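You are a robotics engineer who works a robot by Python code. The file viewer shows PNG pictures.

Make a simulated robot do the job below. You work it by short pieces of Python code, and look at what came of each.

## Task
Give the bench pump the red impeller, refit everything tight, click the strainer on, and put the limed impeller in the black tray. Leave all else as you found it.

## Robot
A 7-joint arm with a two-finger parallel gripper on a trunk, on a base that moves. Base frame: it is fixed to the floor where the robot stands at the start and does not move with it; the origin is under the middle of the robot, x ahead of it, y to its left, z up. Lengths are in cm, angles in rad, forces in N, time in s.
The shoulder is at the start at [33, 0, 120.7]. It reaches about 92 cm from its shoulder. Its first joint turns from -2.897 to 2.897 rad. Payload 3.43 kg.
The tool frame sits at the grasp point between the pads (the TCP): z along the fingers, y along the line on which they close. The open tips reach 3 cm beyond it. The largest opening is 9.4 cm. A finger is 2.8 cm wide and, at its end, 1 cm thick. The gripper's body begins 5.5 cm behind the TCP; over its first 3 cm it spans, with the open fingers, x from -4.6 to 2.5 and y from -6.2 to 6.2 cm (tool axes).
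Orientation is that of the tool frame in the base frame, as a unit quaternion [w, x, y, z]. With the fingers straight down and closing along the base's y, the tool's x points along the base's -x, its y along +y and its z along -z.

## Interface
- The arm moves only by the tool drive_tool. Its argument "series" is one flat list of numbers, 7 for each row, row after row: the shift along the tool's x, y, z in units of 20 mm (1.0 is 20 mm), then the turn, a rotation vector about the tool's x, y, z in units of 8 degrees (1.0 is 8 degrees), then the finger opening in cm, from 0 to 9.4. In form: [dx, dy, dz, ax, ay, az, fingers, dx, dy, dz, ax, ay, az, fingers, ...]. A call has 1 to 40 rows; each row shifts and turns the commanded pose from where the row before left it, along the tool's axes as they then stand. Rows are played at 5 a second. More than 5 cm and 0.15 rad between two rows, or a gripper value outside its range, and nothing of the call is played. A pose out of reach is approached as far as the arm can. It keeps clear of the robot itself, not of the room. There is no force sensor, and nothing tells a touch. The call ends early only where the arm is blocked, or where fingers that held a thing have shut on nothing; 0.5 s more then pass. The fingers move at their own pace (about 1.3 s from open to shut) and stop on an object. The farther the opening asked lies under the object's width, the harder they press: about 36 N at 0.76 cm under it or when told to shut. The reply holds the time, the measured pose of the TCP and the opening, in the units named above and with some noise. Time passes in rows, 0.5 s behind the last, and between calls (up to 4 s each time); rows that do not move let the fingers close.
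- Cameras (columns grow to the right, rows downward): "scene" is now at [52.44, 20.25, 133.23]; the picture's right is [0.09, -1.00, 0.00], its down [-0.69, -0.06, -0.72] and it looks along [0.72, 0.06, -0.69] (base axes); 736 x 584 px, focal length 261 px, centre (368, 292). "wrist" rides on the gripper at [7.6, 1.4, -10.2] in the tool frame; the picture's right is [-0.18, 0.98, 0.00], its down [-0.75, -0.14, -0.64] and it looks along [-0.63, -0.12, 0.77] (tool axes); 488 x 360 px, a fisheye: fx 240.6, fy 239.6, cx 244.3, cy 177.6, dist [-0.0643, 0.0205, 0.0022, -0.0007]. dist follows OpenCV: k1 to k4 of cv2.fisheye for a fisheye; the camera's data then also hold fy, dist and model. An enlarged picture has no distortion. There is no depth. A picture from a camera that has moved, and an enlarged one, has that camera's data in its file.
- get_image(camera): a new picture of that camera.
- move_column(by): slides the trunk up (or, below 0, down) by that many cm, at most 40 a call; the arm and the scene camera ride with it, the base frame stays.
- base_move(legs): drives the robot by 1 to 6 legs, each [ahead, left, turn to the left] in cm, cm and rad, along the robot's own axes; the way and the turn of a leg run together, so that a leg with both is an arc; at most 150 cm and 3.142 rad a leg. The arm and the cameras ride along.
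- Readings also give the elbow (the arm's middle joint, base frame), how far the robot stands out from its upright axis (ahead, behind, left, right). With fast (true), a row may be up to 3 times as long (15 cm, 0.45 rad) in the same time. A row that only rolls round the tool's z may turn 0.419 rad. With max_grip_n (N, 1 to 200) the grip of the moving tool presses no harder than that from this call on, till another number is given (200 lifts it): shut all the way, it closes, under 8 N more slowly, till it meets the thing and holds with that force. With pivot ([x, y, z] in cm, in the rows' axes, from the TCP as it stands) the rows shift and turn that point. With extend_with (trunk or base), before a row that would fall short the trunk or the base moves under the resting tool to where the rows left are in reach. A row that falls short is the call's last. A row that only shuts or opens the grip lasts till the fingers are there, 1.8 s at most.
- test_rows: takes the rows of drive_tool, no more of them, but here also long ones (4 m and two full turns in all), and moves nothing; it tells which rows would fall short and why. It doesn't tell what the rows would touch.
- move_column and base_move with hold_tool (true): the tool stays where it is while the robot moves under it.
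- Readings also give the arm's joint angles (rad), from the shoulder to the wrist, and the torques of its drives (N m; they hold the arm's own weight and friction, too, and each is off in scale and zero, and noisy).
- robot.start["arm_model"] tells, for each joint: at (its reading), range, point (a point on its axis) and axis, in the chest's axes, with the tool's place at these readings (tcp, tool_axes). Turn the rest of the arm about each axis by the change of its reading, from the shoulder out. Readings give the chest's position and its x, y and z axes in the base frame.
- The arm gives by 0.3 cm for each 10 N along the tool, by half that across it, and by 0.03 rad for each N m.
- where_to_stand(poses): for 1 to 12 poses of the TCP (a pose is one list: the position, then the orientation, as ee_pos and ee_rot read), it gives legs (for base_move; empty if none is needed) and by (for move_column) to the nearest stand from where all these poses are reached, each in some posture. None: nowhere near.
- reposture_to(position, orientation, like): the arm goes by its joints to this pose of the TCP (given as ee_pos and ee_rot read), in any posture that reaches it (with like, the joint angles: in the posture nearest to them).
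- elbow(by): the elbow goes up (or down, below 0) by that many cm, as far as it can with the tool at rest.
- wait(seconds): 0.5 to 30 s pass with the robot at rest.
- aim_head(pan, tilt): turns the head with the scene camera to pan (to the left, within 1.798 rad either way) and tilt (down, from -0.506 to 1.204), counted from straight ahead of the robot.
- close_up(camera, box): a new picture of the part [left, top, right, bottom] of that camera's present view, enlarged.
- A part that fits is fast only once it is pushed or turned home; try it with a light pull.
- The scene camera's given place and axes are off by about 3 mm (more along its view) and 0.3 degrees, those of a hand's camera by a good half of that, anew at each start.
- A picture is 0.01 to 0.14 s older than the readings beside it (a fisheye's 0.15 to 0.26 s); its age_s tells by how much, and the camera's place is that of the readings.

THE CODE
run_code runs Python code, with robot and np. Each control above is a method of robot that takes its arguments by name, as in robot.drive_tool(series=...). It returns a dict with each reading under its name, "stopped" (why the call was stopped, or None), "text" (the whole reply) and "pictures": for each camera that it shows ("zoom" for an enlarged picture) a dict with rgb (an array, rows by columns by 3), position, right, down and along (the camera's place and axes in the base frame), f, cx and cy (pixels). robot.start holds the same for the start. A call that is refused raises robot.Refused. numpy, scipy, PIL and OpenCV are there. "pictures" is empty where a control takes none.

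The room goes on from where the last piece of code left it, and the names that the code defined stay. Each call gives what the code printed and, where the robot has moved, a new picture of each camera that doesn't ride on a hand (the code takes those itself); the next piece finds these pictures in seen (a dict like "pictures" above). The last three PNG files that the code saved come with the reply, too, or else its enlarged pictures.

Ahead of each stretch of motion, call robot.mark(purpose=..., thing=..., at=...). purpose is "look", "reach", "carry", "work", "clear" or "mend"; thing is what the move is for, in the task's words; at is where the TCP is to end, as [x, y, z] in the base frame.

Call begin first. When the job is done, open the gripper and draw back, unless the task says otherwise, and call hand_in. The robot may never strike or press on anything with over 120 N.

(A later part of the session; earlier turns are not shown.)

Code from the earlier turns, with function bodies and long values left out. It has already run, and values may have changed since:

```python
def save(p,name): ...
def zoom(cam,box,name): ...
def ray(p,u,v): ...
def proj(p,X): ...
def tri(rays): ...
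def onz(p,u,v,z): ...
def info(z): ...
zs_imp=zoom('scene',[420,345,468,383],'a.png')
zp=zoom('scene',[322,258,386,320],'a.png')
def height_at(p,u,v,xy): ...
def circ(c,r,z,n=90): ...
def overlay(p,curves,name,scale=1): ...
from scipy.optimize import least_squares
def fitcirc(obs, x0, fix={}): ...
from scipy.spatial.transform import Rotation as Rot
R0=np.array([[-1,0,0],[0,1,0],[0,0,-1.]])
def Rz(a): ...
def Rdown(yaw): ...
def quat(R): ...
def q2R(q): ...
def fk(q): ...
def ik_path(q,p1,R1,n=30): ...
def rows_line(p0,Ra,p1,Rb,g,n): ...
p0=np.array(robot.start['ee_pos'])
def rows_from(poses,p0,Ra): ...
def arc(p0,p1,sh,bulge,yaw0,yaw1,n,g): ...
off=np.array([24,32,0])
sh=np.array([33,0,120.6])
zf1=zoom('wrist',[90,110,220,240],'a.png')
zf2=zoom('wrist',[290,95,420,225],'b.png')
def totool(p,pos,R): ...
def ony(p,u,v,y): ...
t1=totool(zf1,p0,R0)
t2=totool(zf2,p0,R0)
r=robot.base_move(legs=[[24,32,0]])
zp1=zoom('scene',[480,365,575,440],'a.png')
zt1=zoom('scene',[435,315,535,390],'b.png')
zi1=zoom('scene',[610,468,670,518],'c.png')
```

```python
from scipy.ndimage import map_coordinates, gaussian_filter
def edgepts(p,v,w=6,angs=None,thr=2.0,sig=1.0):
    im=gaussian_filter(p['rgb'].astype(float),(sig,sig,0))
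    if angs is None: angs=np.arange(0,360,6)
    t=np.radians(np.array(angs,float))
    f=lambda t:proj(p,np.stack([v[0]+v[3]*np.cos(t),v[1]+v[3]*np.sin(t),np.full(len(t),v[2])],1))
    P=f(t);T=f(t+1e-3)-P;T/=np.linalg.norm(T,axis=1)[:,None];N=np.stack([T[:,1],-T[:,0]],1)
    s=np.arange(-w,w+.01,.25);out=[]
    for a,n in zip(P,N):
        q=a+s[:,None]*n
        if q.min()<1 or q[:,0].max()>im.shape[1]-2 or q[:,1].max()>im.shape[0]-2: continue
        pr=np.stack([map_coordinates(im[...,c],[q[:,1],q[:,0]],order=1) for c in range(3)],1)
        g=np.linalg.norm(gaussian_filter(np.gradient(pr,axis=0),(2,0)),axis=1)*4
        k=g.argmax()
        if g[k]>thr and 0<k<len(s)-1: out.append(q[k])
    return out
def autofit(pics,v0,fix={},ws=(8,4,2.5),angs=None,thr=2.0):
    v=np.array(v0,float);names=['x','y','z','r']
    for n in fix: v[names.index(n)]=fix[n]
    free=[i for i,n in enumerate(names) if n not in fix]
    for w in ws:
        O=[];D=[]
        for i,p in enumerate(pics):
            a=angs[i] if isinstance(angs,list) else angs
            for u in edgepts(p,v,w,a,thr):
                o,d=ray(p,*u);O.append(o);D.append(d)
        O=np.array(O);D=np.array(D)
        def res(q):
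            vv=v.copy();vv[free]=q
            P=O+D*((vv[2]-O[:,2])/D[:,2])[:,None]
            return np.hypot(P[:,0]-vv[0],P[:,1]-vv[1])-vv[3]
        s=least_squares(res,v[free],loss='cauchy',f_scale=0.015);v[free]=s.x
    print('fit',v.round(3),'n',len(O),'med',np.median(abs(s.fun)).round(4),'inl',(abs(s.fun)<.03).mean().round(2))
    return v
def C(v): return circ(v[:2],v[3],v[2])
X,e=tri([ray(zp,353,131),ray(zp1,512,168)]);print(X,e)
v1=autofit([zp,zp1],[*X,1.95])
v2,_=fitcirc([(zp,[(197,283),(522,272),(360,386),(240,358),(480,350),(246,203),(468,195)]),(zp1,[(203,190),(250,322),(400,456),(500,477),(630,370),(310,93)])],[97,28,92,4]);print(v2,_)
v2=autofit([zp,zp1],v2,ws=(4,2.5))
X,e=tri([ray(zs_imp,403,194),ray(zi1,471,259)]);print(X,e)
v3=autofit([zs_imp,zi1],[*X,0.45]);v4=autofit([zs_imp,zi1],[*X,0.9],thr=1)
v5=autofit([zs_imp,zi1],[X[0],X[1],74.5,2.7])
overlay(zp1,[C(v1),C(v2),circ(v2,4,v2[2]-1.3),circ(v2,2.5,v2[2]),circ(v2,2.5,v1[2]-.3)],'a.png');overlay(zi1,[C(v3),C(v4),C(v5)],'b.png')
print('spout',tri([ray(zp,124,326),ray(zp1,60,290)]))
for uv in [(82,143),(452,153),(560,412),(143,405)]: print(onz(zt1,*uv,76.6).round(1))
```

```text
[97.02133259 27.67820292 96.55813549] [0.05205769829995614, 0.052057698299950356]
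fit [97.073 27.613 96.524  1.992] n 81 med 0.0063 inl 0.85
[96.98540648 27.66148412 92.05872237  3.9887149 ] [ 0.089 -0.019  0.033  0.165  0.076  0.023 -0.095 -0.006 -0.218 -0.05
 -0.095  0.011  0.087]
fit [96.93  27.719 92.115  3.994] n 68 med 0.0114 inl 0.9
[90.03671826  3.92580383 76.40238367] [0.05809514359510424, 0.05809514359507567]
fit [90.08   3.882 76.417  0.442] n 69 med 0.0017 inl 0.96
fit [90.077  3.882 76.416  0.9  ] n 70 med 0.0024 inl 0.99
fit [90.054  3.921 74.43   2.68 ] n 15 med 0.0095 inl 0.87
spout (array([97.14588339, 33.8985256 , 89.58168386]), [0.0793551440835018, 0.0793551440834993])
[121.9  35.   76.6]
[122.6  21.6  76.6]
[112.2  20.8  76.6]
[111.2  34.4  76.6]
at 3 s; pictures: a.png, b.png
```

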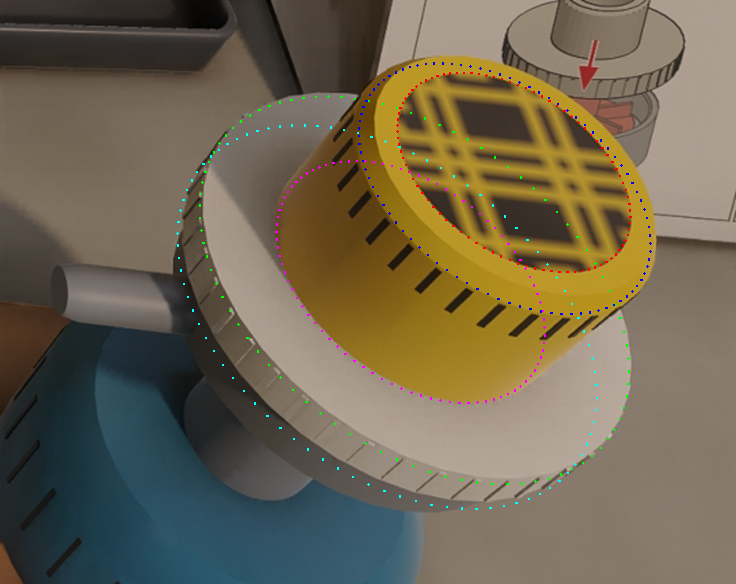

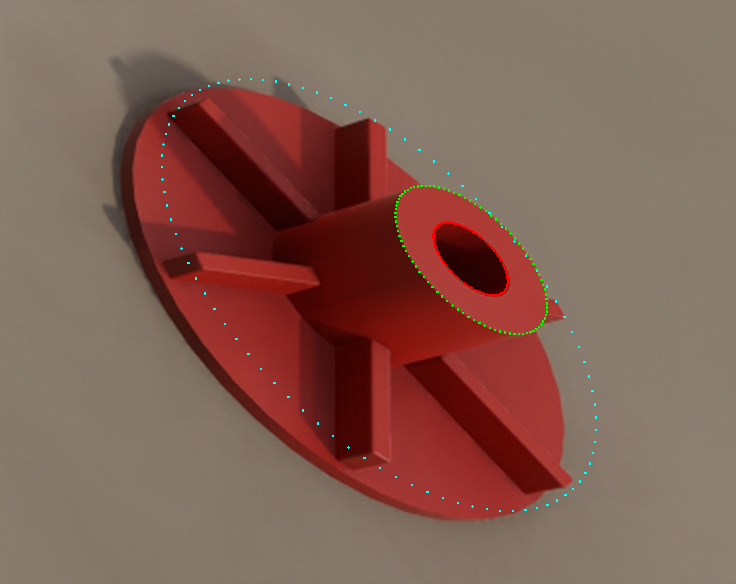

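```python
ST={'p':np.array(r['ee_pos'],float),'R':q2R(r['ee_rot']),'yaw':0.0,'g':9.4}
LOG=[]
def yawof(R,near=0):
    a=np.arctan2(-R[1,0],-R[0,0]);return a+2*np.pi*np.round((near-a)/(2*np.pi))
def report(r):
    R=q2R(r['ee_rot'])
    print('t',r['time_s'],'pos',r['ee_pos'],'cmd',ST['p'].round(2),'yaw %.3f/%.3f'%(yawof(R,ST['yaw']),ST['yaw']),'zaxis',R[:2,2].round(3),'gap',r['finger_gap'],'stop',r['stopped'])
    print('   q',r['joint angles'],'tau',r['joint torques'])
def play(poses,test=False,**kw):
    rows=rows_from(poses,ST['p'],ST['R'])
    if test: return robot.test_rows(series=rows)['text']
    r=robot.drive_tool(series=rows,**kw)
    y=ST['yaw']
    for P,R,g in poses: y=yawof(R,y)
    ST.update(p=np.array(poses[-1][0],float),R=poses[-1][1],yaw=y,g=poses[-1][2]);ST['r']=r;LOG.append(r)
    report(r)
    if r['stopped']: print(r['text'])
    return r
robot.mark(purpose='reach',thing='strainer',at=[96.9,27.65,96.0])
ps=arc(ST['p'],np.array([96.85,27.65,102.5]),np.array([57.07,31.94,120.6]),3,0,-1.57,18,7.5)
print(play(ps,test=True))
r=play(ps);print(r['text'])
W1=robot.get_image(camera='wrist')['pictures']['wrist'];save(W1,'a.png');info(W1)
zw1=zoom('wrist',[170,70,320,220],'b.png')
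```

```text
every row is in reach
t 7.2 pos [96.83, 27.7, 102.54] cmd [ 96.85  27.65 102.5 ] yaw -1.574/-1.570 zaxis [0.004 0.001] gap 7.51 stop None
   q [1.087, 1.611, -1.538, 1.955, -1.524, 1.583, -0.7] tau [-0.47, 15.93, 9.28, -0.12, 1.07, 0.05, 0.11]
time_s: 7.2
ee_pos: [96.83, 27.7, 102.54]
ee_rot: [0.001, 0.708, 0.706, 0.002]
finger_gap: 7.51
joint angles: [1.087, 1.611, -1.538, 1.955, -1.524, 1.583, -0.7]
joint torques: [-0.47, 15.93, 9.28, -0.12, 1.07, 0.05, 0.11]
elbow: [77.6, 0.88, 122.55]
joints allow a turn about the tool's z of: [3.665, -2.269]
trunk travel left (down, up): [-40.2, 20.8]
robot x, y, heading: [23.95, 31.65, 0.004]
stands out: [82.4, 45.0, 33.4, 38.2]
chest position: [56.99, 31.86, 120.79]
chest axes: [[1.0, -0.0001, -0.0002], [0.0001, 1.0, 0.0], [0.0002, 0.0, 1.0]]
head pan, tilt: [0.089, 0.761]
{'position': [98.2, 35.37, 113.03], 'right': [0.9824, -0.187, 0.0041], 'down': [-0.1461, -0.7538, 0.6406], 'along': [-0.1167, -0.6299, -0.7679], 'f': 240.6, 'cx': 244.3, 'cy': 177.6, 'fy': 239.6, 'dist': [-0.0643, 0.0205, 0.0022, -0.0007], 'model': 'fisheye', 'age_s': 0.178}
at 7 s; pictures: scene, a.png, b.png
```

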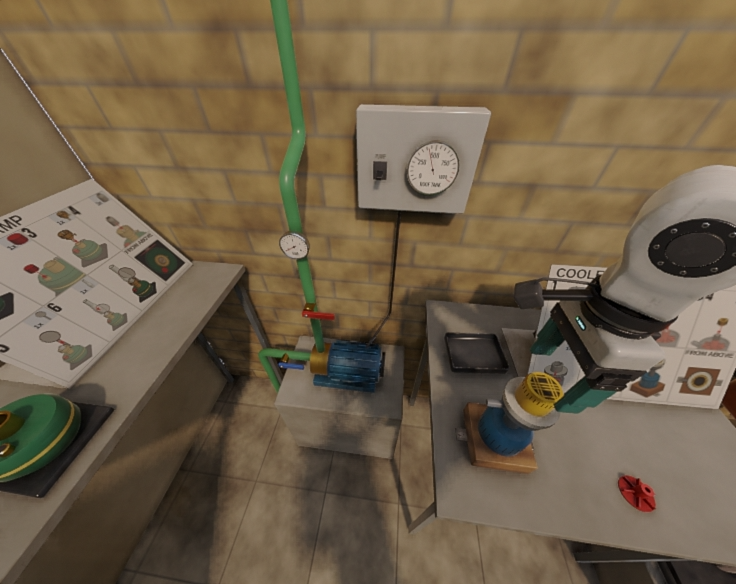

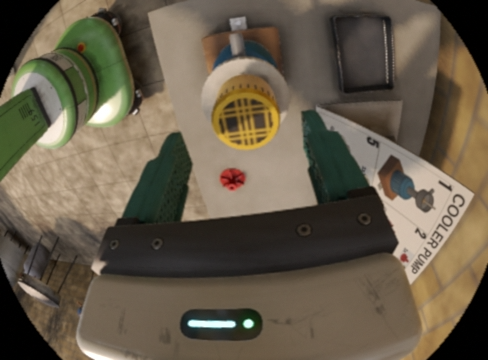

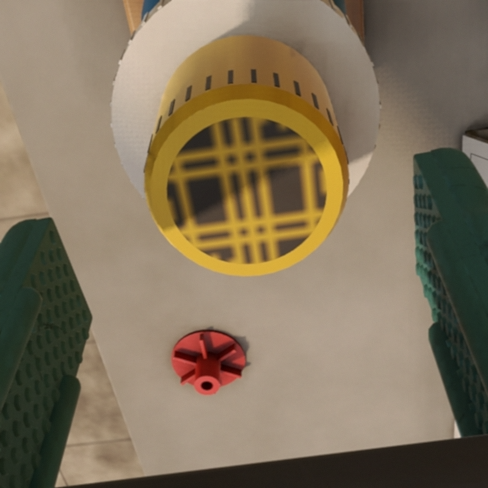

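```python
zw1b=zoom('wrist',[190,45,300,155],'a.png')
X=onz(zw1,247,190,96.6);print(X)
a=autofit([zw1b],[*X,2.0],fix={'r':2.0})
b=autofit([zw1b],[a[0],a[1],92.2,4.0],fix={'r':4.0})
c=autofit([zw1b,zp],[*X,2.0],ws=(10,4,2.5))
zwi=zoom('wrist',[212,160,252,200],'b.png')
overlay(zw1b,[C(a),C(b)],'a.png')
zoom('scene',[620,280,736,410],'c.png')
for i in range(3): info(robot.get_image(camera='wrist')['pictures']['wrist'])
```

```text
[96.89218508 27.35131238 96.6       ]
fit [96.898 27.508 97.222  2.   ] n 59 med 0.0018 inl 0.98
fit [96.91  27.518 92.812  4.   ] n 42 med 0.0058 inl 0.93
fit [96.845 27.191 96.584  2.081] n 78 med 0.0048 inl 0.88
{'position': [98.2, 35.37, 113.03], 'right': [0.9824, -0.187, 0.0041], 'down': [-0.1461, -0.7538, 0.6406], 'along': [-0.1167, -0.6299, -0.7679], 'f': 240.6, 'cx': 244.3, 'cy': 177.6, 'fy': 239.6, 'dist': [-0.0643, 0.0205, 0.0022, -0.0007], 'model': 'fisheye', 'age_s': 0.178}
{'position': [98.2, 35.37, 113.03], 'right': [0.9824, -0.187, 0.0041], 'down': [-0.1461, -0.7538, 0.6406], 'along': [-0.1167, -0.6299, -0.7679], 'f': 240.6, 'cx': 244.3, 'cy': 177.6, 'fy': 239.6, 'dist': [-0.0643, 0.0205, 0.0022, -0.0007], 'model': 'fisheye', 'age_s': 0.178}
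{'position': [98.2, 35.37, 113.03], 'right': [0.9824, -0.187, 0.0041], 'down': [-0.1461, -0.7538, 0.6406], 'along': [-0.1167, -0.6299, -0.7679], 'f': 240.6, 'cx': 244.3, 'cy': 177.6, 'fy': 239.6, 'dist': [-0.0643, 0.0205, 0.0022, -0.0007], 'model': 'fisheye', 'age_s': 0.178}
at 7 s; pictures: b.png, a.png, c.png
```

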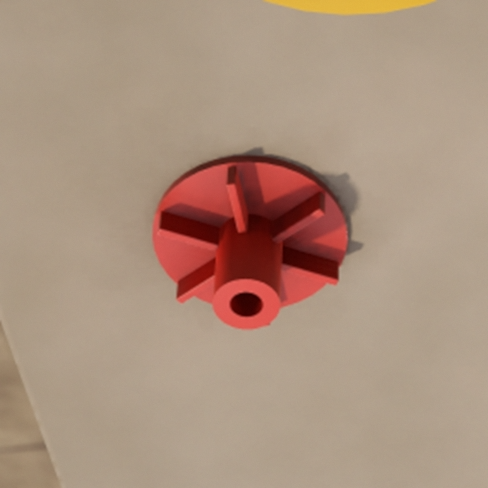

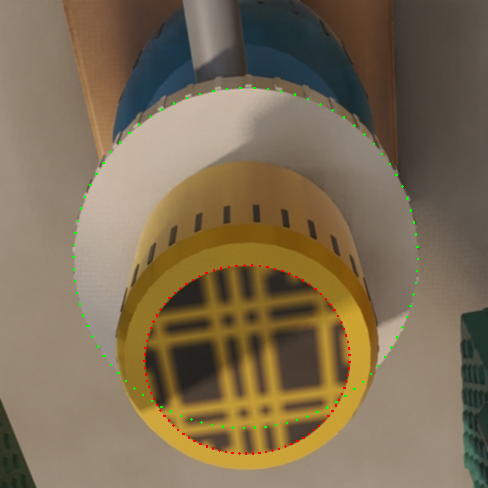

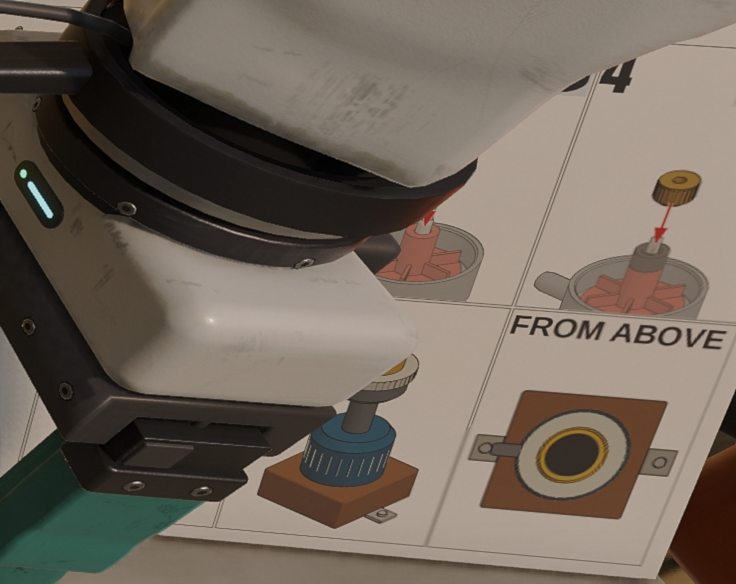

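```python
X=onz(zwi,246,304,77);hub=autofit([zwi],[*X,0.9],fix={'r':0.9},ws=(4,2.5,2))
disc=autofit([zwi],[hub[0],hub[1],hub[2]-2.8,2.7],fix={'y':hub[1]},ws=(4,2.5,2))
def seg(P,yaw=None,g=None,step=3.0,dyaw=0.14,n=None,frm=None,ease=False):
    p0,y0,g0=frm if frm else (ST['p'],ST['yaw'],ST['g'])
    P=np.array(P,float);yaw=y0 if yaw is None else yaw;g=g0 if g is None else g
    if n is None: n=max(1,int(np.ceil(np.linalg.norm(P-p0)/step)),int(np.ceil(abs(yaw-y0)/dyaw)))
    return [(p0+(P-p0)*k/n,Rdown(y0+(yaw-y0)*k/n),g) for k in range(1,n+1)],(P,yaw,g)
def path(*items):
    out=[];frm=None
    for it in items:
        it=dict(it);
        if 'P' not in it: it['P']=frm[0] if frm else ST['p']
        s,frm=seg(frm=frm,**it);out+=s
    return out
AX=np.array([96.9,27.52])
r=play(path(dict(P=[*AX,96.6],step=1.6)))
zw2=zoom('wrist',[165,85,325,245],'a.png');R2=r
a=autofit([zw2],[*AX,97.2,2.0],fix={'r':2.0});
a=autofit([zw2,zw1b],[*AX,97.2,2.0]);
b=autofit([zw2],[*AX,92.8,4.0],fix={'r':4.0});
W2=robot.get_image(camera='wrist')['pictures']['wrist'];save(W2,'b.png')
```

```text
fit [89.864  3.824 77.264  0.9  ] n 60 med 0.0033 inl 0.97
fit [89.869  3.824 74.572  2.697] n 54 med 0.006 inl 0.94
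t 8.4 pos [96.94, 27.48, 96.78] cmd [96.9  27.52 96.6 ] yaw -1.574/-1.570 zaxis [ 0.003 -0.   ] gap 7.51 stop None
   q [1.089, 1.534, -1.642, 1.951, -1.634, 1.515, -0.703] tau [-0.08, 15.86, 8.94, 1.53, 0.87, -0.11, 0.15]
fit [96.939 27.849 97.588  2.   ] n 28 med 0.0065 inl 0.89
fit [96.905 27.549 97.303  1.99 ] n 77 med 0.0051 inl 0.95
fit [96.806 27.422 92.43   4.   ] n 18 med 0.0056 inl 0.78
at 8 s; pictures: scene, a.png, b.png
```

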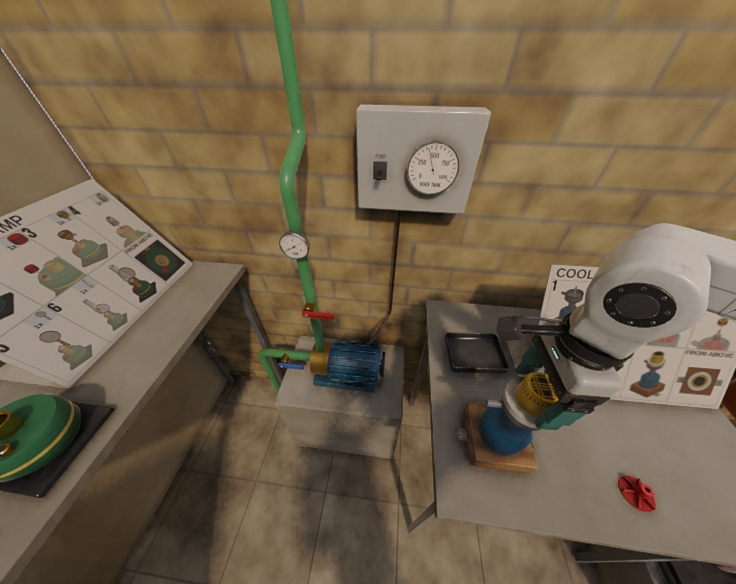

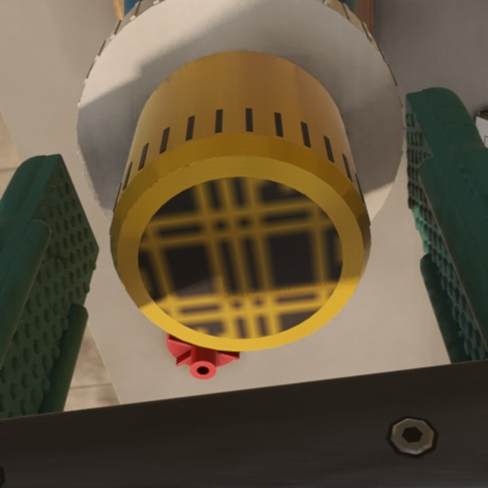

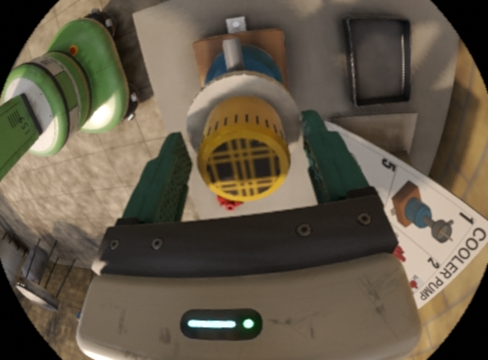

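```python
a=autofit([zw2],[*onz(zw2,240,256,97.3),2.0],fix={'r':2.0},ws=(8,4,2.5));
info(zw2)
r=play([(ST['p'],ST['R'],0.0)],max_grip_n=36)
zw3=zoom('wrist',[165,85,325,245],'a.png');R3=r
a=autofit([zw3],[*onz(zw3,240,256,97.3),2.0],fix={'r':2.0},ws=(8,4,2.5));info(zw3)
```

```text
fit [96.919 28.29  97.68   2.   ] n 32 med 0.0129 inl 0.88
{'position': [98.22, 35.16, 106.87], 'right': [0.9825, -0.1862, 0.003], 'down': [-0.1449, -0.7541, 0.6406], 'along': [-0.117, -0.6298, -0.7678], 'f': 656.6, 'cx': 241.4, 'cy': 285.7, 'age_s': 0.18}
t 10.0 pos [96.96, 27.47, 96.77] cmd [96.9  27.52 96.6 ] yaw -1.575/-1.570 zaxis [ 0.008 -0.   ] gap 5.16 stop None
   q [1.089, 1.534, -1.642, 1.951, -1.635, 1.513, -0.703] tau [0.26, 15.52, 9.45, 1.47, 1.3, 0.48, 0.17]
fit [96.849 27.771 96.976  2.   ] n 18 med 0.0108 inl 0.83
{'position': [98.23, 35.15, 106.87], 'right': [0.9824, -0.1871, 0.005], 'down': [-0.1469, -0.7543, 0.6398], 'along': [-0.116, -0.6292, -0.7685], 'f': 656.6, 'cx': 241.4, 'cy': 285.7, 'age_s': 0.182}
at 10 s; pictures: scene, a.png
```

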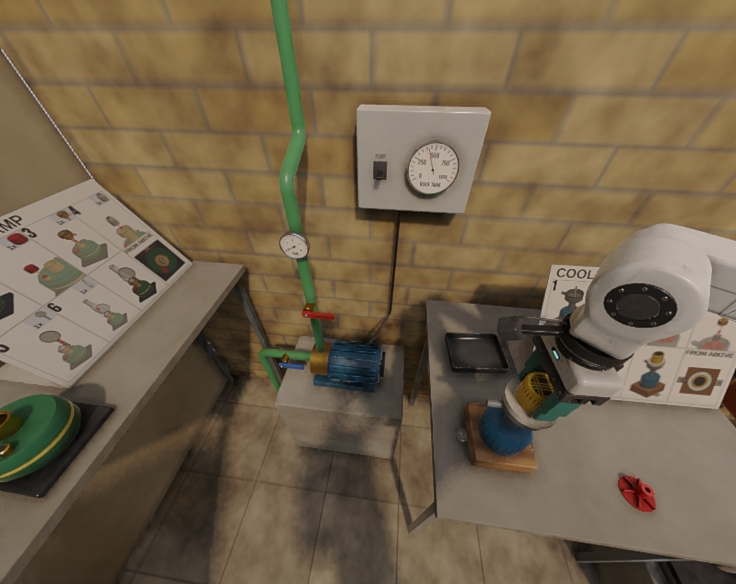

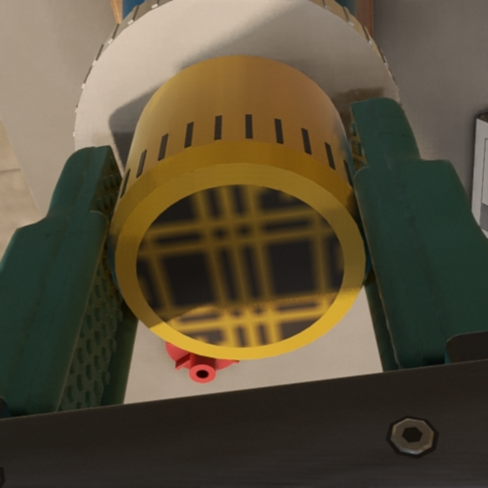

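```python
def fitm(p,pts,v0,fix={},ws=(3,2),**k):
    v,_=fitcirc([(p,pts)],v0,fix); return autofit([p],v,fix=fix,ws=ws,**k)
a2=fitm(zw2,[(137,258),(343,255),(240,176),(240,338)],[*AX,97,2],{'r':2.0})
a3=fitm(zw3,[(135,265),(344,262),(240,184),(240,347)],[*AX,97,2],{'r':2.0})
b2=fitm(zw2,[(77,130),(403,130),(130,15),(350,10),(100,212),(380,212)],[*AX,93,4],{'r':4.0})
b3=fitm(zw3,[(75,135),(399,98),(130,17),(350,14),(88,72)],[*AX,93,4],{'r':4.0})
overlay(zw2,[C(a2),C(b2),circ(a2,2.5,a2[2]-.3),circ(b2,2.5,b2[2])],'a.png',2);overlay(zw3,[C(a3),C(b3),circ(b3,2.5,b3[2])],'b.png',2)
```

```text
fit [96.743 27.348 96.72   2.   ] n 60 med 0.0001 inl 1.0
fit [96.761 27.344 96.969  2.   ] n 60 med 0.0043 inl 1.0
fit [96.812 27.525 92.394  4.   ] n 14 med 0.0088 inl 0.86
fit [96.78  27.442 92.254  4.   ] n 19 med 0.0131 inl 0.95
at 10 s; pictures: a.png, b.png
```

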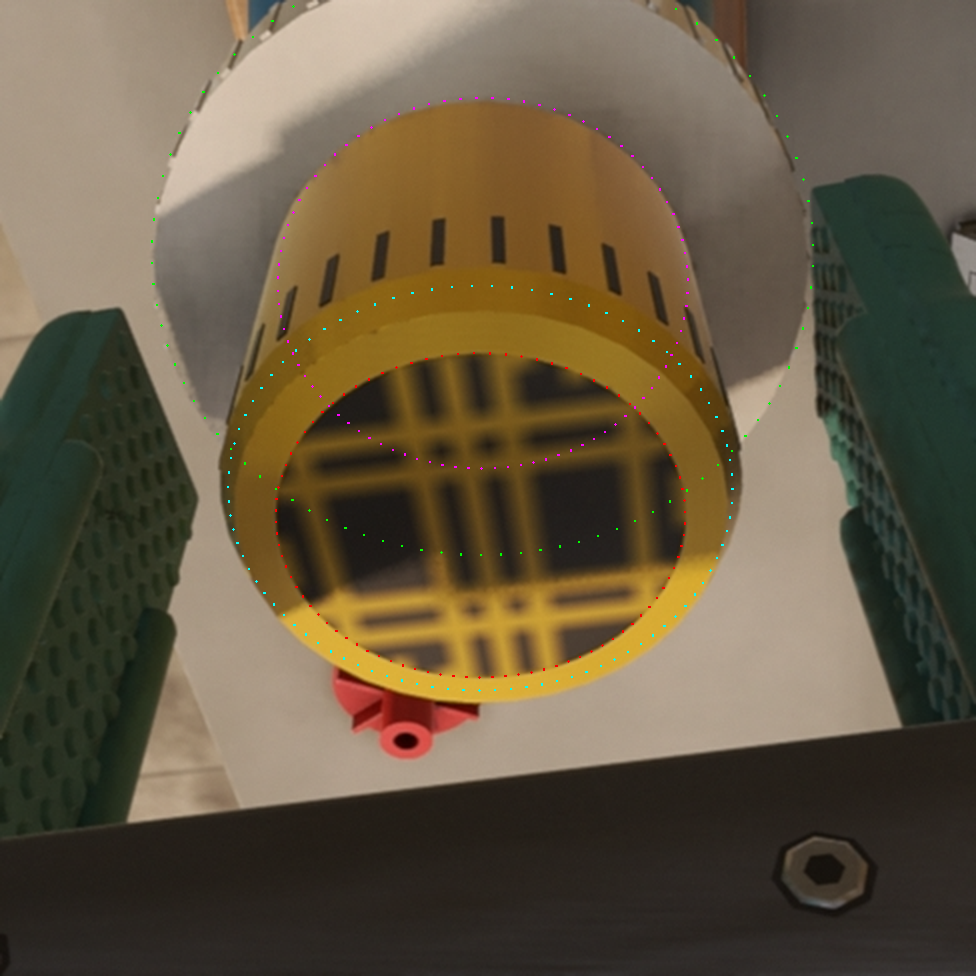

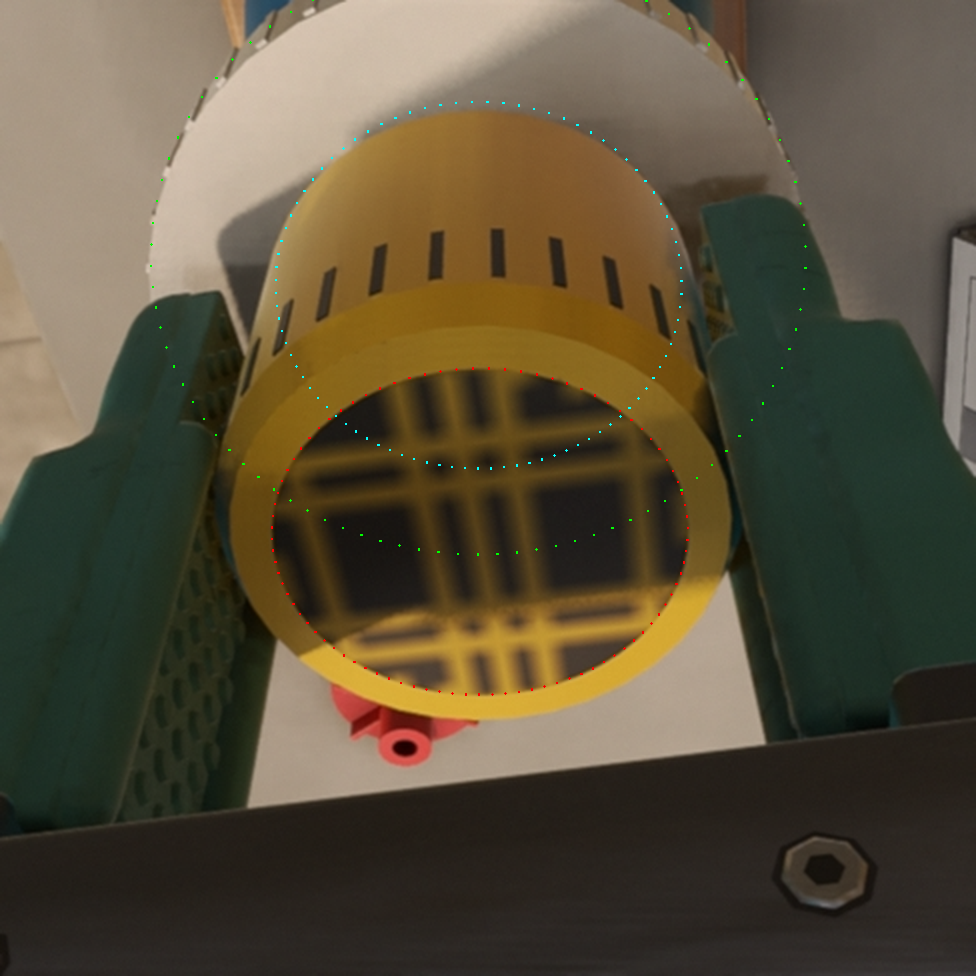

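```python
CAL=[]
def snap(tag,box=[165,60,325,220],name='a.png'):
    z=zoom('wrist',box,name);w=robot.get_image(camera='wrist')['pictures']['wrist']
    CAL.append(dict(tag=tag,z=z,w=w,r=ST['r'],p=ST['p'].copy(),yaw=ST['yaw']));return z
snap('strainer gripped')
STR_ON=dict(cmd=ST['p'].copy(),meas=np.array(r['ee_pos']),yaw=ST['yaw'])
robot.mark(purpose='work',thing='strainer',at=[*AX,101.6])
r=play(path(dict(P=[*AX,98.2],n=5),dict(P=[*AX,98.6],n=2)))
z=snap('strainer up2');zoom('scene',[480,360,600,450],'b.png');
```

```text
t 12.3 pos [96.84, 27.6, 98.52] cmd [96.9  27.52 98.6 ] yaw -1.574/-1.570 zaxis [0.006 0.003] gap 5.16 stop None
   q [1.091, 1.562, -1.609, 1.96, -1.599, 1.532, -0.7] tau [0.2, 15.27, 8.24, 1.27, 1.18, 0.09, 0.16]
at 12 s; pictures: scene, a.png, b.png
```

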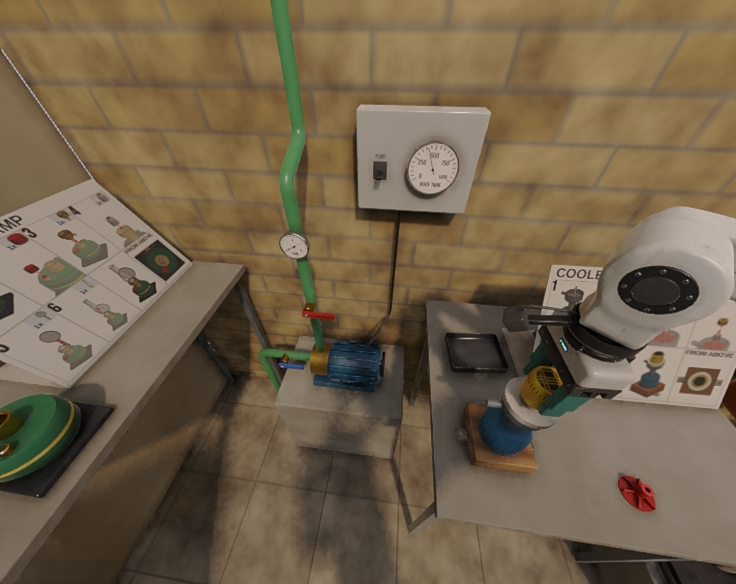

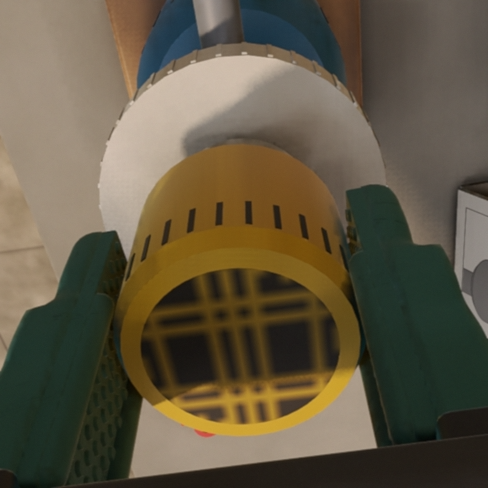

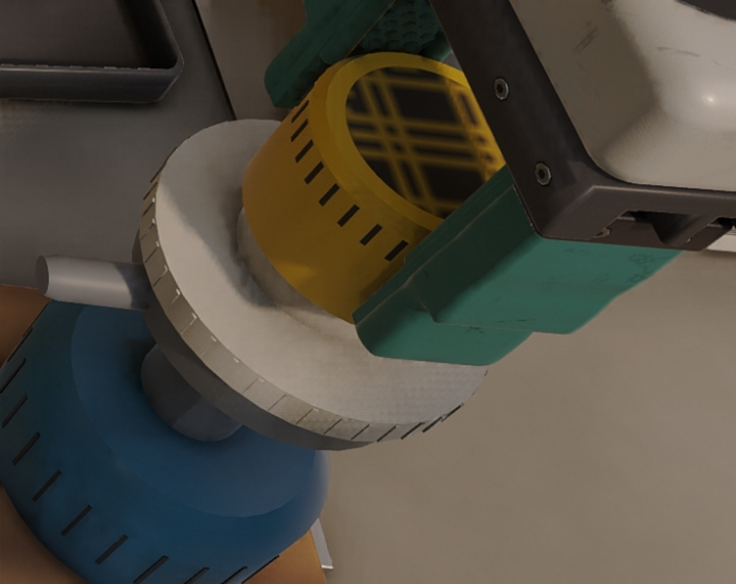

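```python
def flow(wps,yaw=None,g=None,vmax=4.0,acc=0.9,vend=0.25,rad=5.0,dyaw=0.145,frm=None,yspan=(0,1),gspan=0.0,v0=0.5):
    p0,y0,g0=frm if frm else (ST['p'],ST['yaw'],ST['g'])
    yaw=y0 if yaw is None else yaw;g=g0 if g is None else g
    W=[np.array(p0,float)]+[np.array(w,float) for w in wps];pts=[W[0]]
    for i in range(1,len(W)-1):
        a,b,c=W[i-1],W[i],W[i+1];la=np.linalg.norm(a-b);lc=np.linalg.norm(c-b)
        rr=rad[i-1] if isinstance(rad,(list,tuple)) else rad
        ra=min(rr,la*(.9 if i==1 else .5));rc=min(rr,lc*(.9 if i==len(W)-2 else .5))
        A=b+(a-b)/la*ra;Cc=b+(c-b)/lc*rc
        for t in np.linspace(0,1,15): pts.append((1-t)**2*A+2*t*(1-t)*b+t*t*Cc)
    pts.append(W[-1]);pts=np.array(pts);s=np.r_[0,np.cumsum(np.linalg.norm(np.diff(pts,axis=0),axis=1)+1e-9)];L=s[-1]
    ss=np.linspace(0,L,2000);v=np.minimum(vmax,np.minimum(np.sqrt(v0**2+2*acc*ss),np.sqrt(vend**2+2*acc*0.6*(L-ss))))
    tt=np.r_[0,np.cumsum(np.diff(ss)/v[1:])]
    n=max(int(np.ceil(tt[-1])),int(np.ceil(abs(yaw-y0)/dyaw/(yspan[1]-yspan[0]))))
    out=[]
    for k in range(1,n+1):
        sk=np.interp(tt[-1]*k/n,tt,ss);P=np.array([np.interp(sk,s,pts[:,j]) for j in range(3)])
        f=np.clip((k/n-yspan[0])/(yspan[1]-yspan[0]),0,1)
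        out.append((P,Rdown(y0+(yaw-y0)*f),g if k/n>gspan else g0))
    return out
STR_P=np.array([90,-11,78.35])
robot.mark(purpose='carry',thing='strainer',at=list(STR_P))
ps=flow([[*AX,103.5],[94,14,102],[90,-11,88],STR_P],rad=[2.5,8,6])
print(len(ps),play(ps,test=True))
r=play(ps)
z=snap('strainer at bench');zoom('scene',[480,360,600,450],'b.png');
```

```text
19 every row is in reach
t 16.5 pos [89.9, -10.94, 78.35] cmd [ 90.   -11.    78.35] yaw -1.574/-1.570 zaxis [ 0.003 -0.003] gap 5.16 stop None
   q [1.607, 1.276, -1.792, 1.215, -1.782, 1.264, -1.897] tau [-0.48, 19.81, 8.35, 2.56, 0.89, -0.11, 0.14]
at 17 s; pictures: scene, a.png, b.png
```

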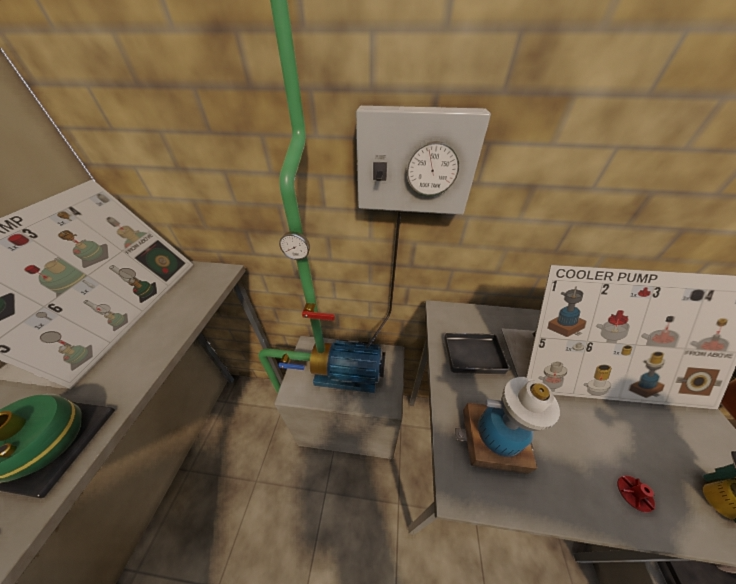

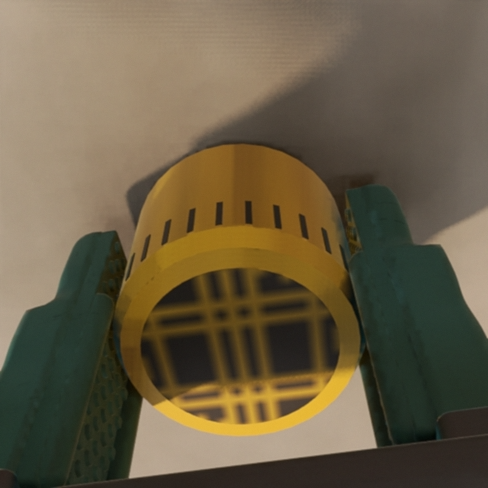

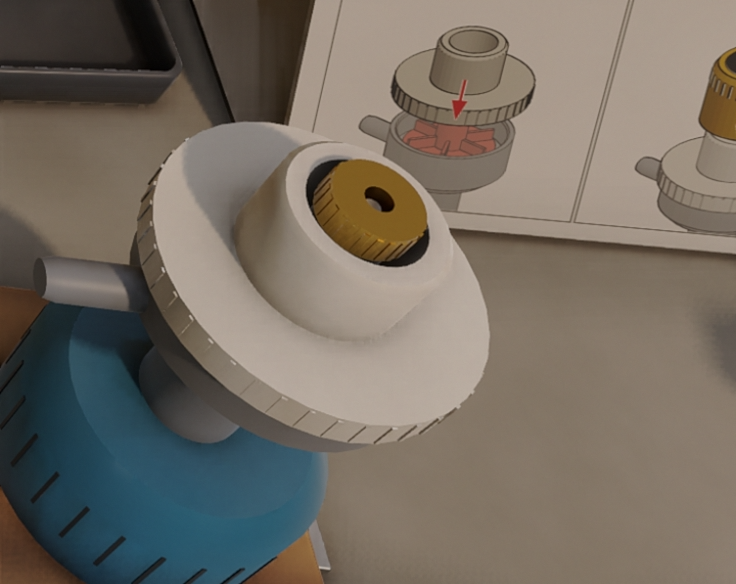

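```python
zoom('scene',[690,480,736,530],'a.png');zoom('scene',[640,275,736,355],'b.png');zc1=zoom('scene',[495,372,567,434],'c.png');print(r['text'])
```

```text
time_s: 16.5
ee_pos: [89.9, -10.94, 78.35]
ee_rot: [0.002, 0.708, 0.706, 0.0]
finger_gap: 5.16
joint angles: [1.607, 1.276, -1.792, 1.215, -1.782, 1.264, -1.897]
joint torques: [-0.48, 19.81, 8.35, 2.56, 0.89, -0.11, 0.14]
elbow: [59.61, -3.39, 109.36]
joints allow a turn about the tool's z of: [5.061, -1.047]
trunk travel left (down, up): [-40.2, 20.8]
robot x, y, heading: [23.95, 31.66, 0.004]
stands out: [70.6, 45.0, 33.4, 53.7]
chest position: [57.1, 31.8, 120.92]
chest axes: [[1.0, -0.0001, -0.0001], [0.0001, 1.0, 0.0001], [0.0001, -0.0001, 1.0]]
head pan, tilt: [0.089, 0.761]
at 17 s; pictures: a.png, b.png, c.png
```

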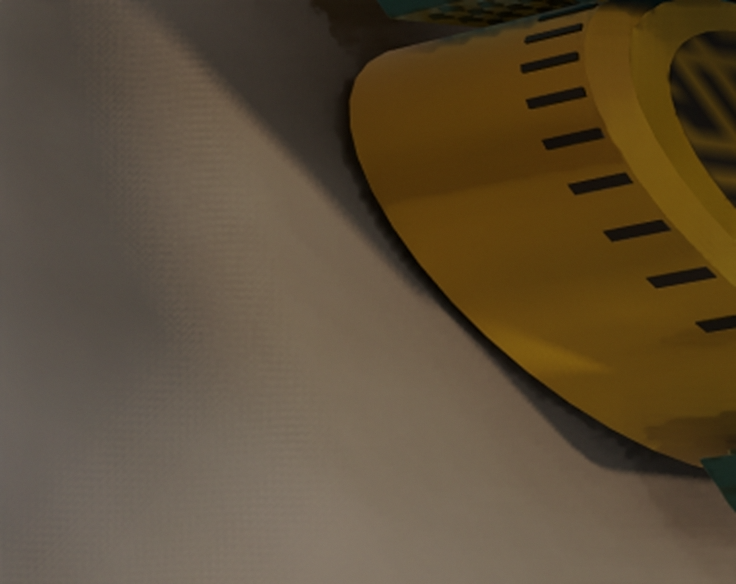

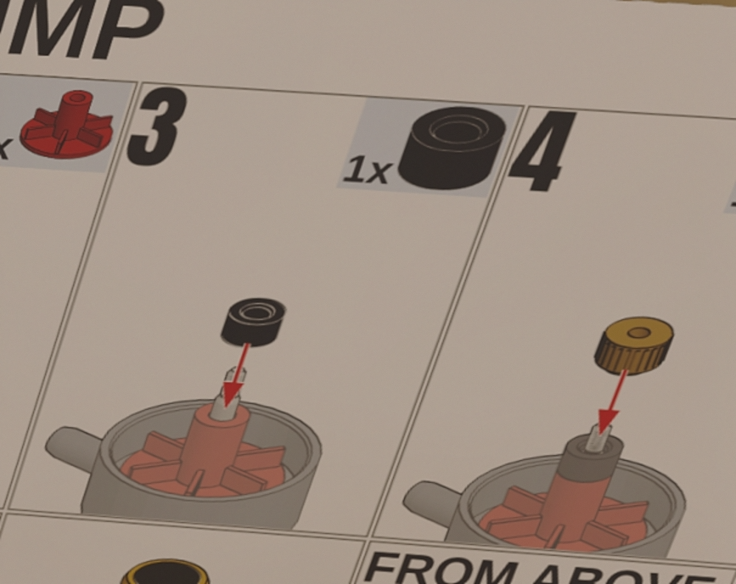

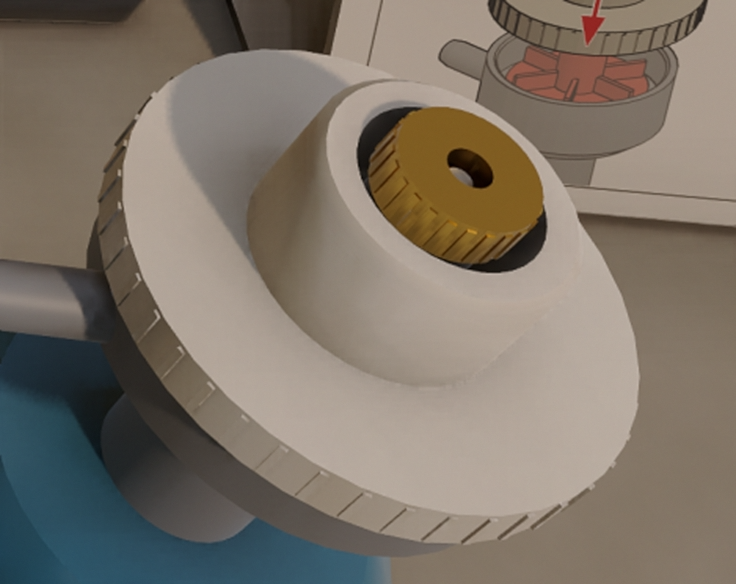

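```python
STR_P=np.array([90,-11,78.0])
r=play(path(dict(P=STR_P,n=2)))
STR_MEAS=np.array(r['ee_pos'])
z=snap('strainer down')
robot.mark(purpose='clear',thing='strainer',at=[90,-11,84])
r=play([(ST['p'],ST['R'],7.5)])
z=snap('strainer released',name='b.png')
a=fitm(z,[(135,347),(344,344),(240,268),(240,425)],[90,-11,78,2],{'r':2.0},ws=(8,4,2))
```

```text
t 17.3 pos [89.96, -10.95, 78.02] cmd [ 90. -11.  78.] yaw -1.574/-1.570 zaxis [ 0.003 -0.003] gap 5.16 stop None
   q [1.606, 1.272, -1.794, 1.208, -1.782, 1.26, -1.899] tau [-1.07, 18.82, 8.19, 1.66, 0.85, -0.08, 0.08]
t 18.3 pos [89.98, -10.96, 77.97] cmd [ 90. -11.  78.] yaw -1.574/-1.570 zaxis [ 0.003 -0.003] gap 7.44 stop None
   q [1.604, 1.272, -1.794, 1.206, -1.782, 1.26, -1.901] tau [-0.16, 19.94, 8.27, 2.3, 0.95, -0.02, 0.15]
fit [ 89.711 -11.188  78.356   2.   ] n 60 med 0.0047 inl 0.98
at 18 s; pictures: scene, a.png, b.png
```

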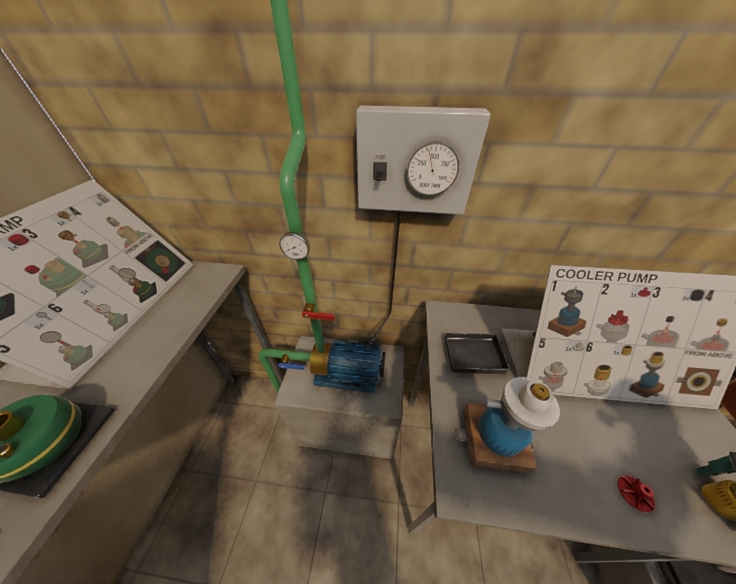

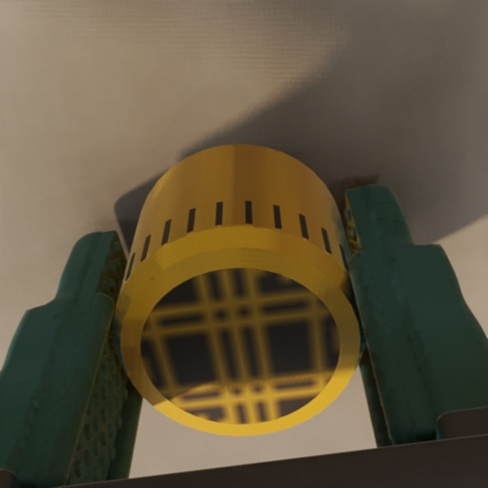

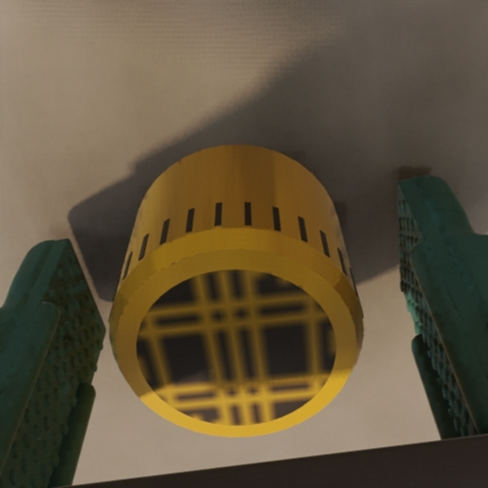

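```python
robot.mark(purpose='reach',thing='pump cover',at=[*AX,94.3])
ps=flow([[90,-11,88],[93,12,102],[*AX,103],[*AX,98.0]],rad=[6,8,3],yaw=-4.9,g=9.4,yspan=(0.1,0.92),gspan=0.15,vend=0.1)
print(len(ps),play(ps,test=True))
print(np.array([p[0] for p in ps]).round(1)[-12:])
tst=ps[::3]+[ps[-1]]+[(np.array([*AX,94.3]),Rdown(y),9.4) for y in np.linspace(-4.9,0.6,15)]
print(play(tst,test=True))
```

```text
29 every row is in reach
[[ 94.3  17.2 102.2]
 [ 94.9  19.6 102.5]
 [ 95.5  21.8 102.6]
 [ 96.   23.8 102.8]
 [ 96.4  25.5 102.8]
 [ 96.7  26.8 102.2]
 [ 96.9  27.4 101. ]
 [ 96.9  27.5  99.9]
 [ 96.9  27.5  99.1]
 [ 96.9  27.5  98.5]
 [ 96.9  27.5  98.1]
 [ 96.9  27.5  98. ]]
every row is in reach
at 18 s; pictures: scene
```

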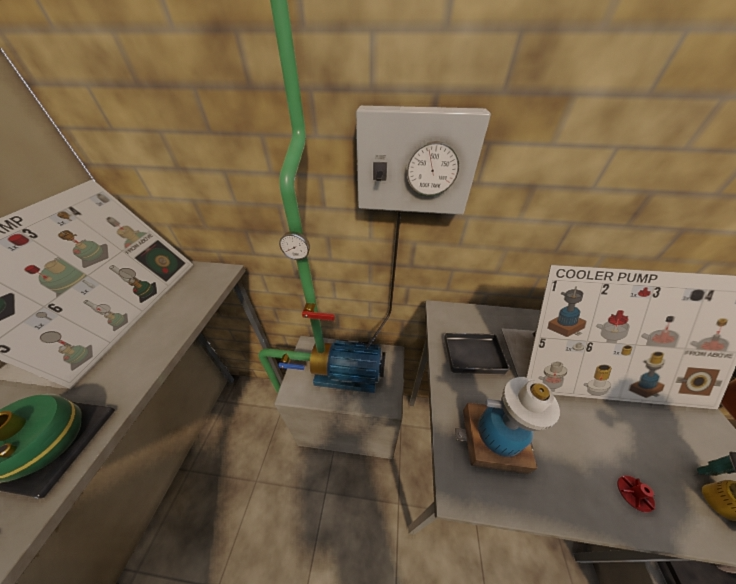

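```python
r=play(ps)
zc2=snap('above cover',box=[170,55,320,205]);save(CAL[-1]['w'],'b.png')
```

```text
t 24.5 pos [96.76, 27.68, 98.02] cmd [96.9  27.52 98.  ] yaw -4.901/-4.900 zaxis [ 0.004 -0.002] gap 9.37 stop None
   q [1.091, 1.47, -1.559, 1.957, -1.665, 1.618, 2.623] tau [0.02, 15.46, 8.13, 1.25, 0.83, -0.03, 0.09]
at 25 s; pictures: scene, a.png, b.png
```

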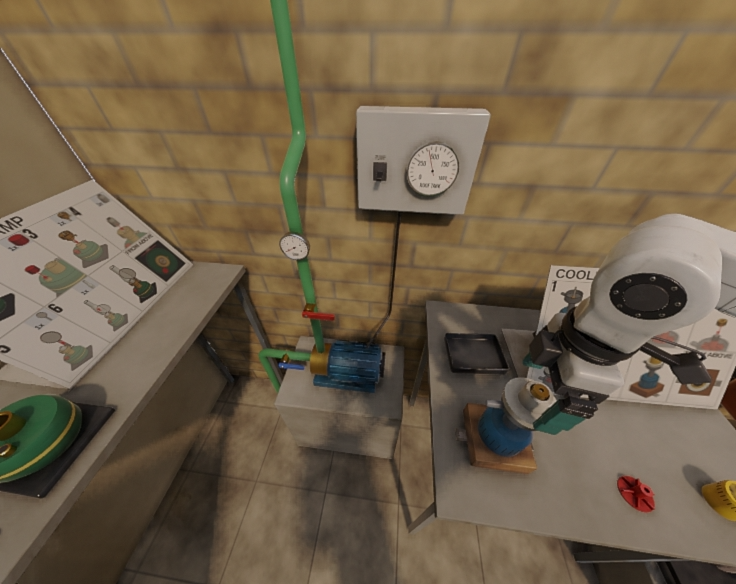

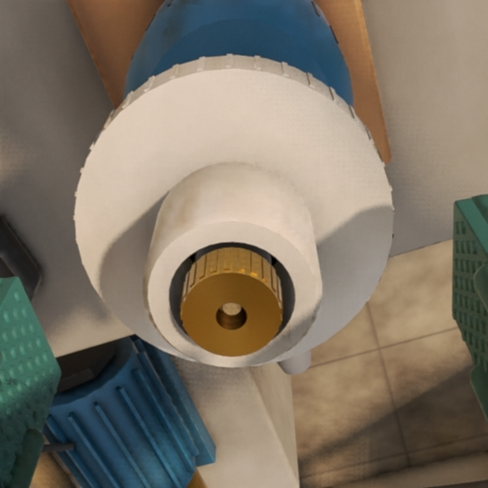

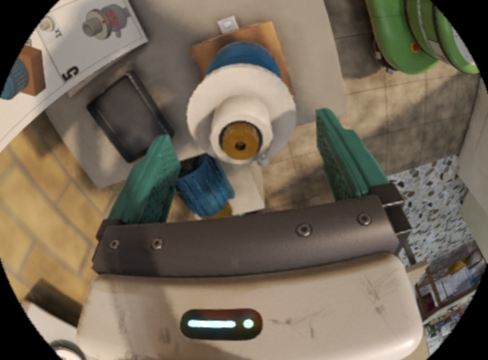

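```python
b=fitm(zc2,[(77,225),(392,200),(232,68),(130,325),(360,310),(115,118),(340,108)],[*AX,92.6,4],{'r':4.0},ws=(4,2.5,2))
n=fitm(zc2,[(180,315),(283,315),(231,272),(232,356)],[b[0],b[1],96,1.2],{'y':b[1]})
nb=fitm(zc2,[(170,300),(295,300),(232,242),(190,258),(275,260)],[b[0],b[1],95,1.5],{'y':b[1]})
nh=fitm(zc2,[(216,316),(247,316),(231,302),(231,329)],[b[0],b[1],96,.3],{'z':n[2]})
overlay(zc2,[C(b),C(n),C(nb),C(nh),circ(b,4,b[2]-1.2)],'a.png',2)
z=CAL[1]['z']
b1=fitm(z,[(100,190),(385,180),(240,55),(140,100),(340,95)],[*AX,92.6,4],{'r':4.0},ws=(4,2.5,2))
overlay(z,[C(b1)],'b.png',2)
z=CAL[0]['z']
b0=autofit([z],[96.76,27.34,92.57,4],{'r':4.0},ws=(4,2.5,2))
overlay(z,[C(b0)],'c.png',2)
```

```text
fit [97.065 27.475 92.567  4.   ] n 52 med 0.0062 inl 1.0
fit [97.072 27.475 96.122  1.046] n 49 med 0.0031 inl 0.98
fit [97.069 27.475 95.453  1.39 ] n 47 med 0.0009 inl 0.98
fit [97.069 27.473 96.122  0.332] n 56 med 0.0024 inl 1.0
fit [96.865 27.369 92.588  4.   ] n 32 med 0.0061 inl 0.91
fit [96.777 27.366 92.551  4.   ] n 25 med 0.005 inl 0.92
at 25 s; pictures: a.png, b.png, c.png
```

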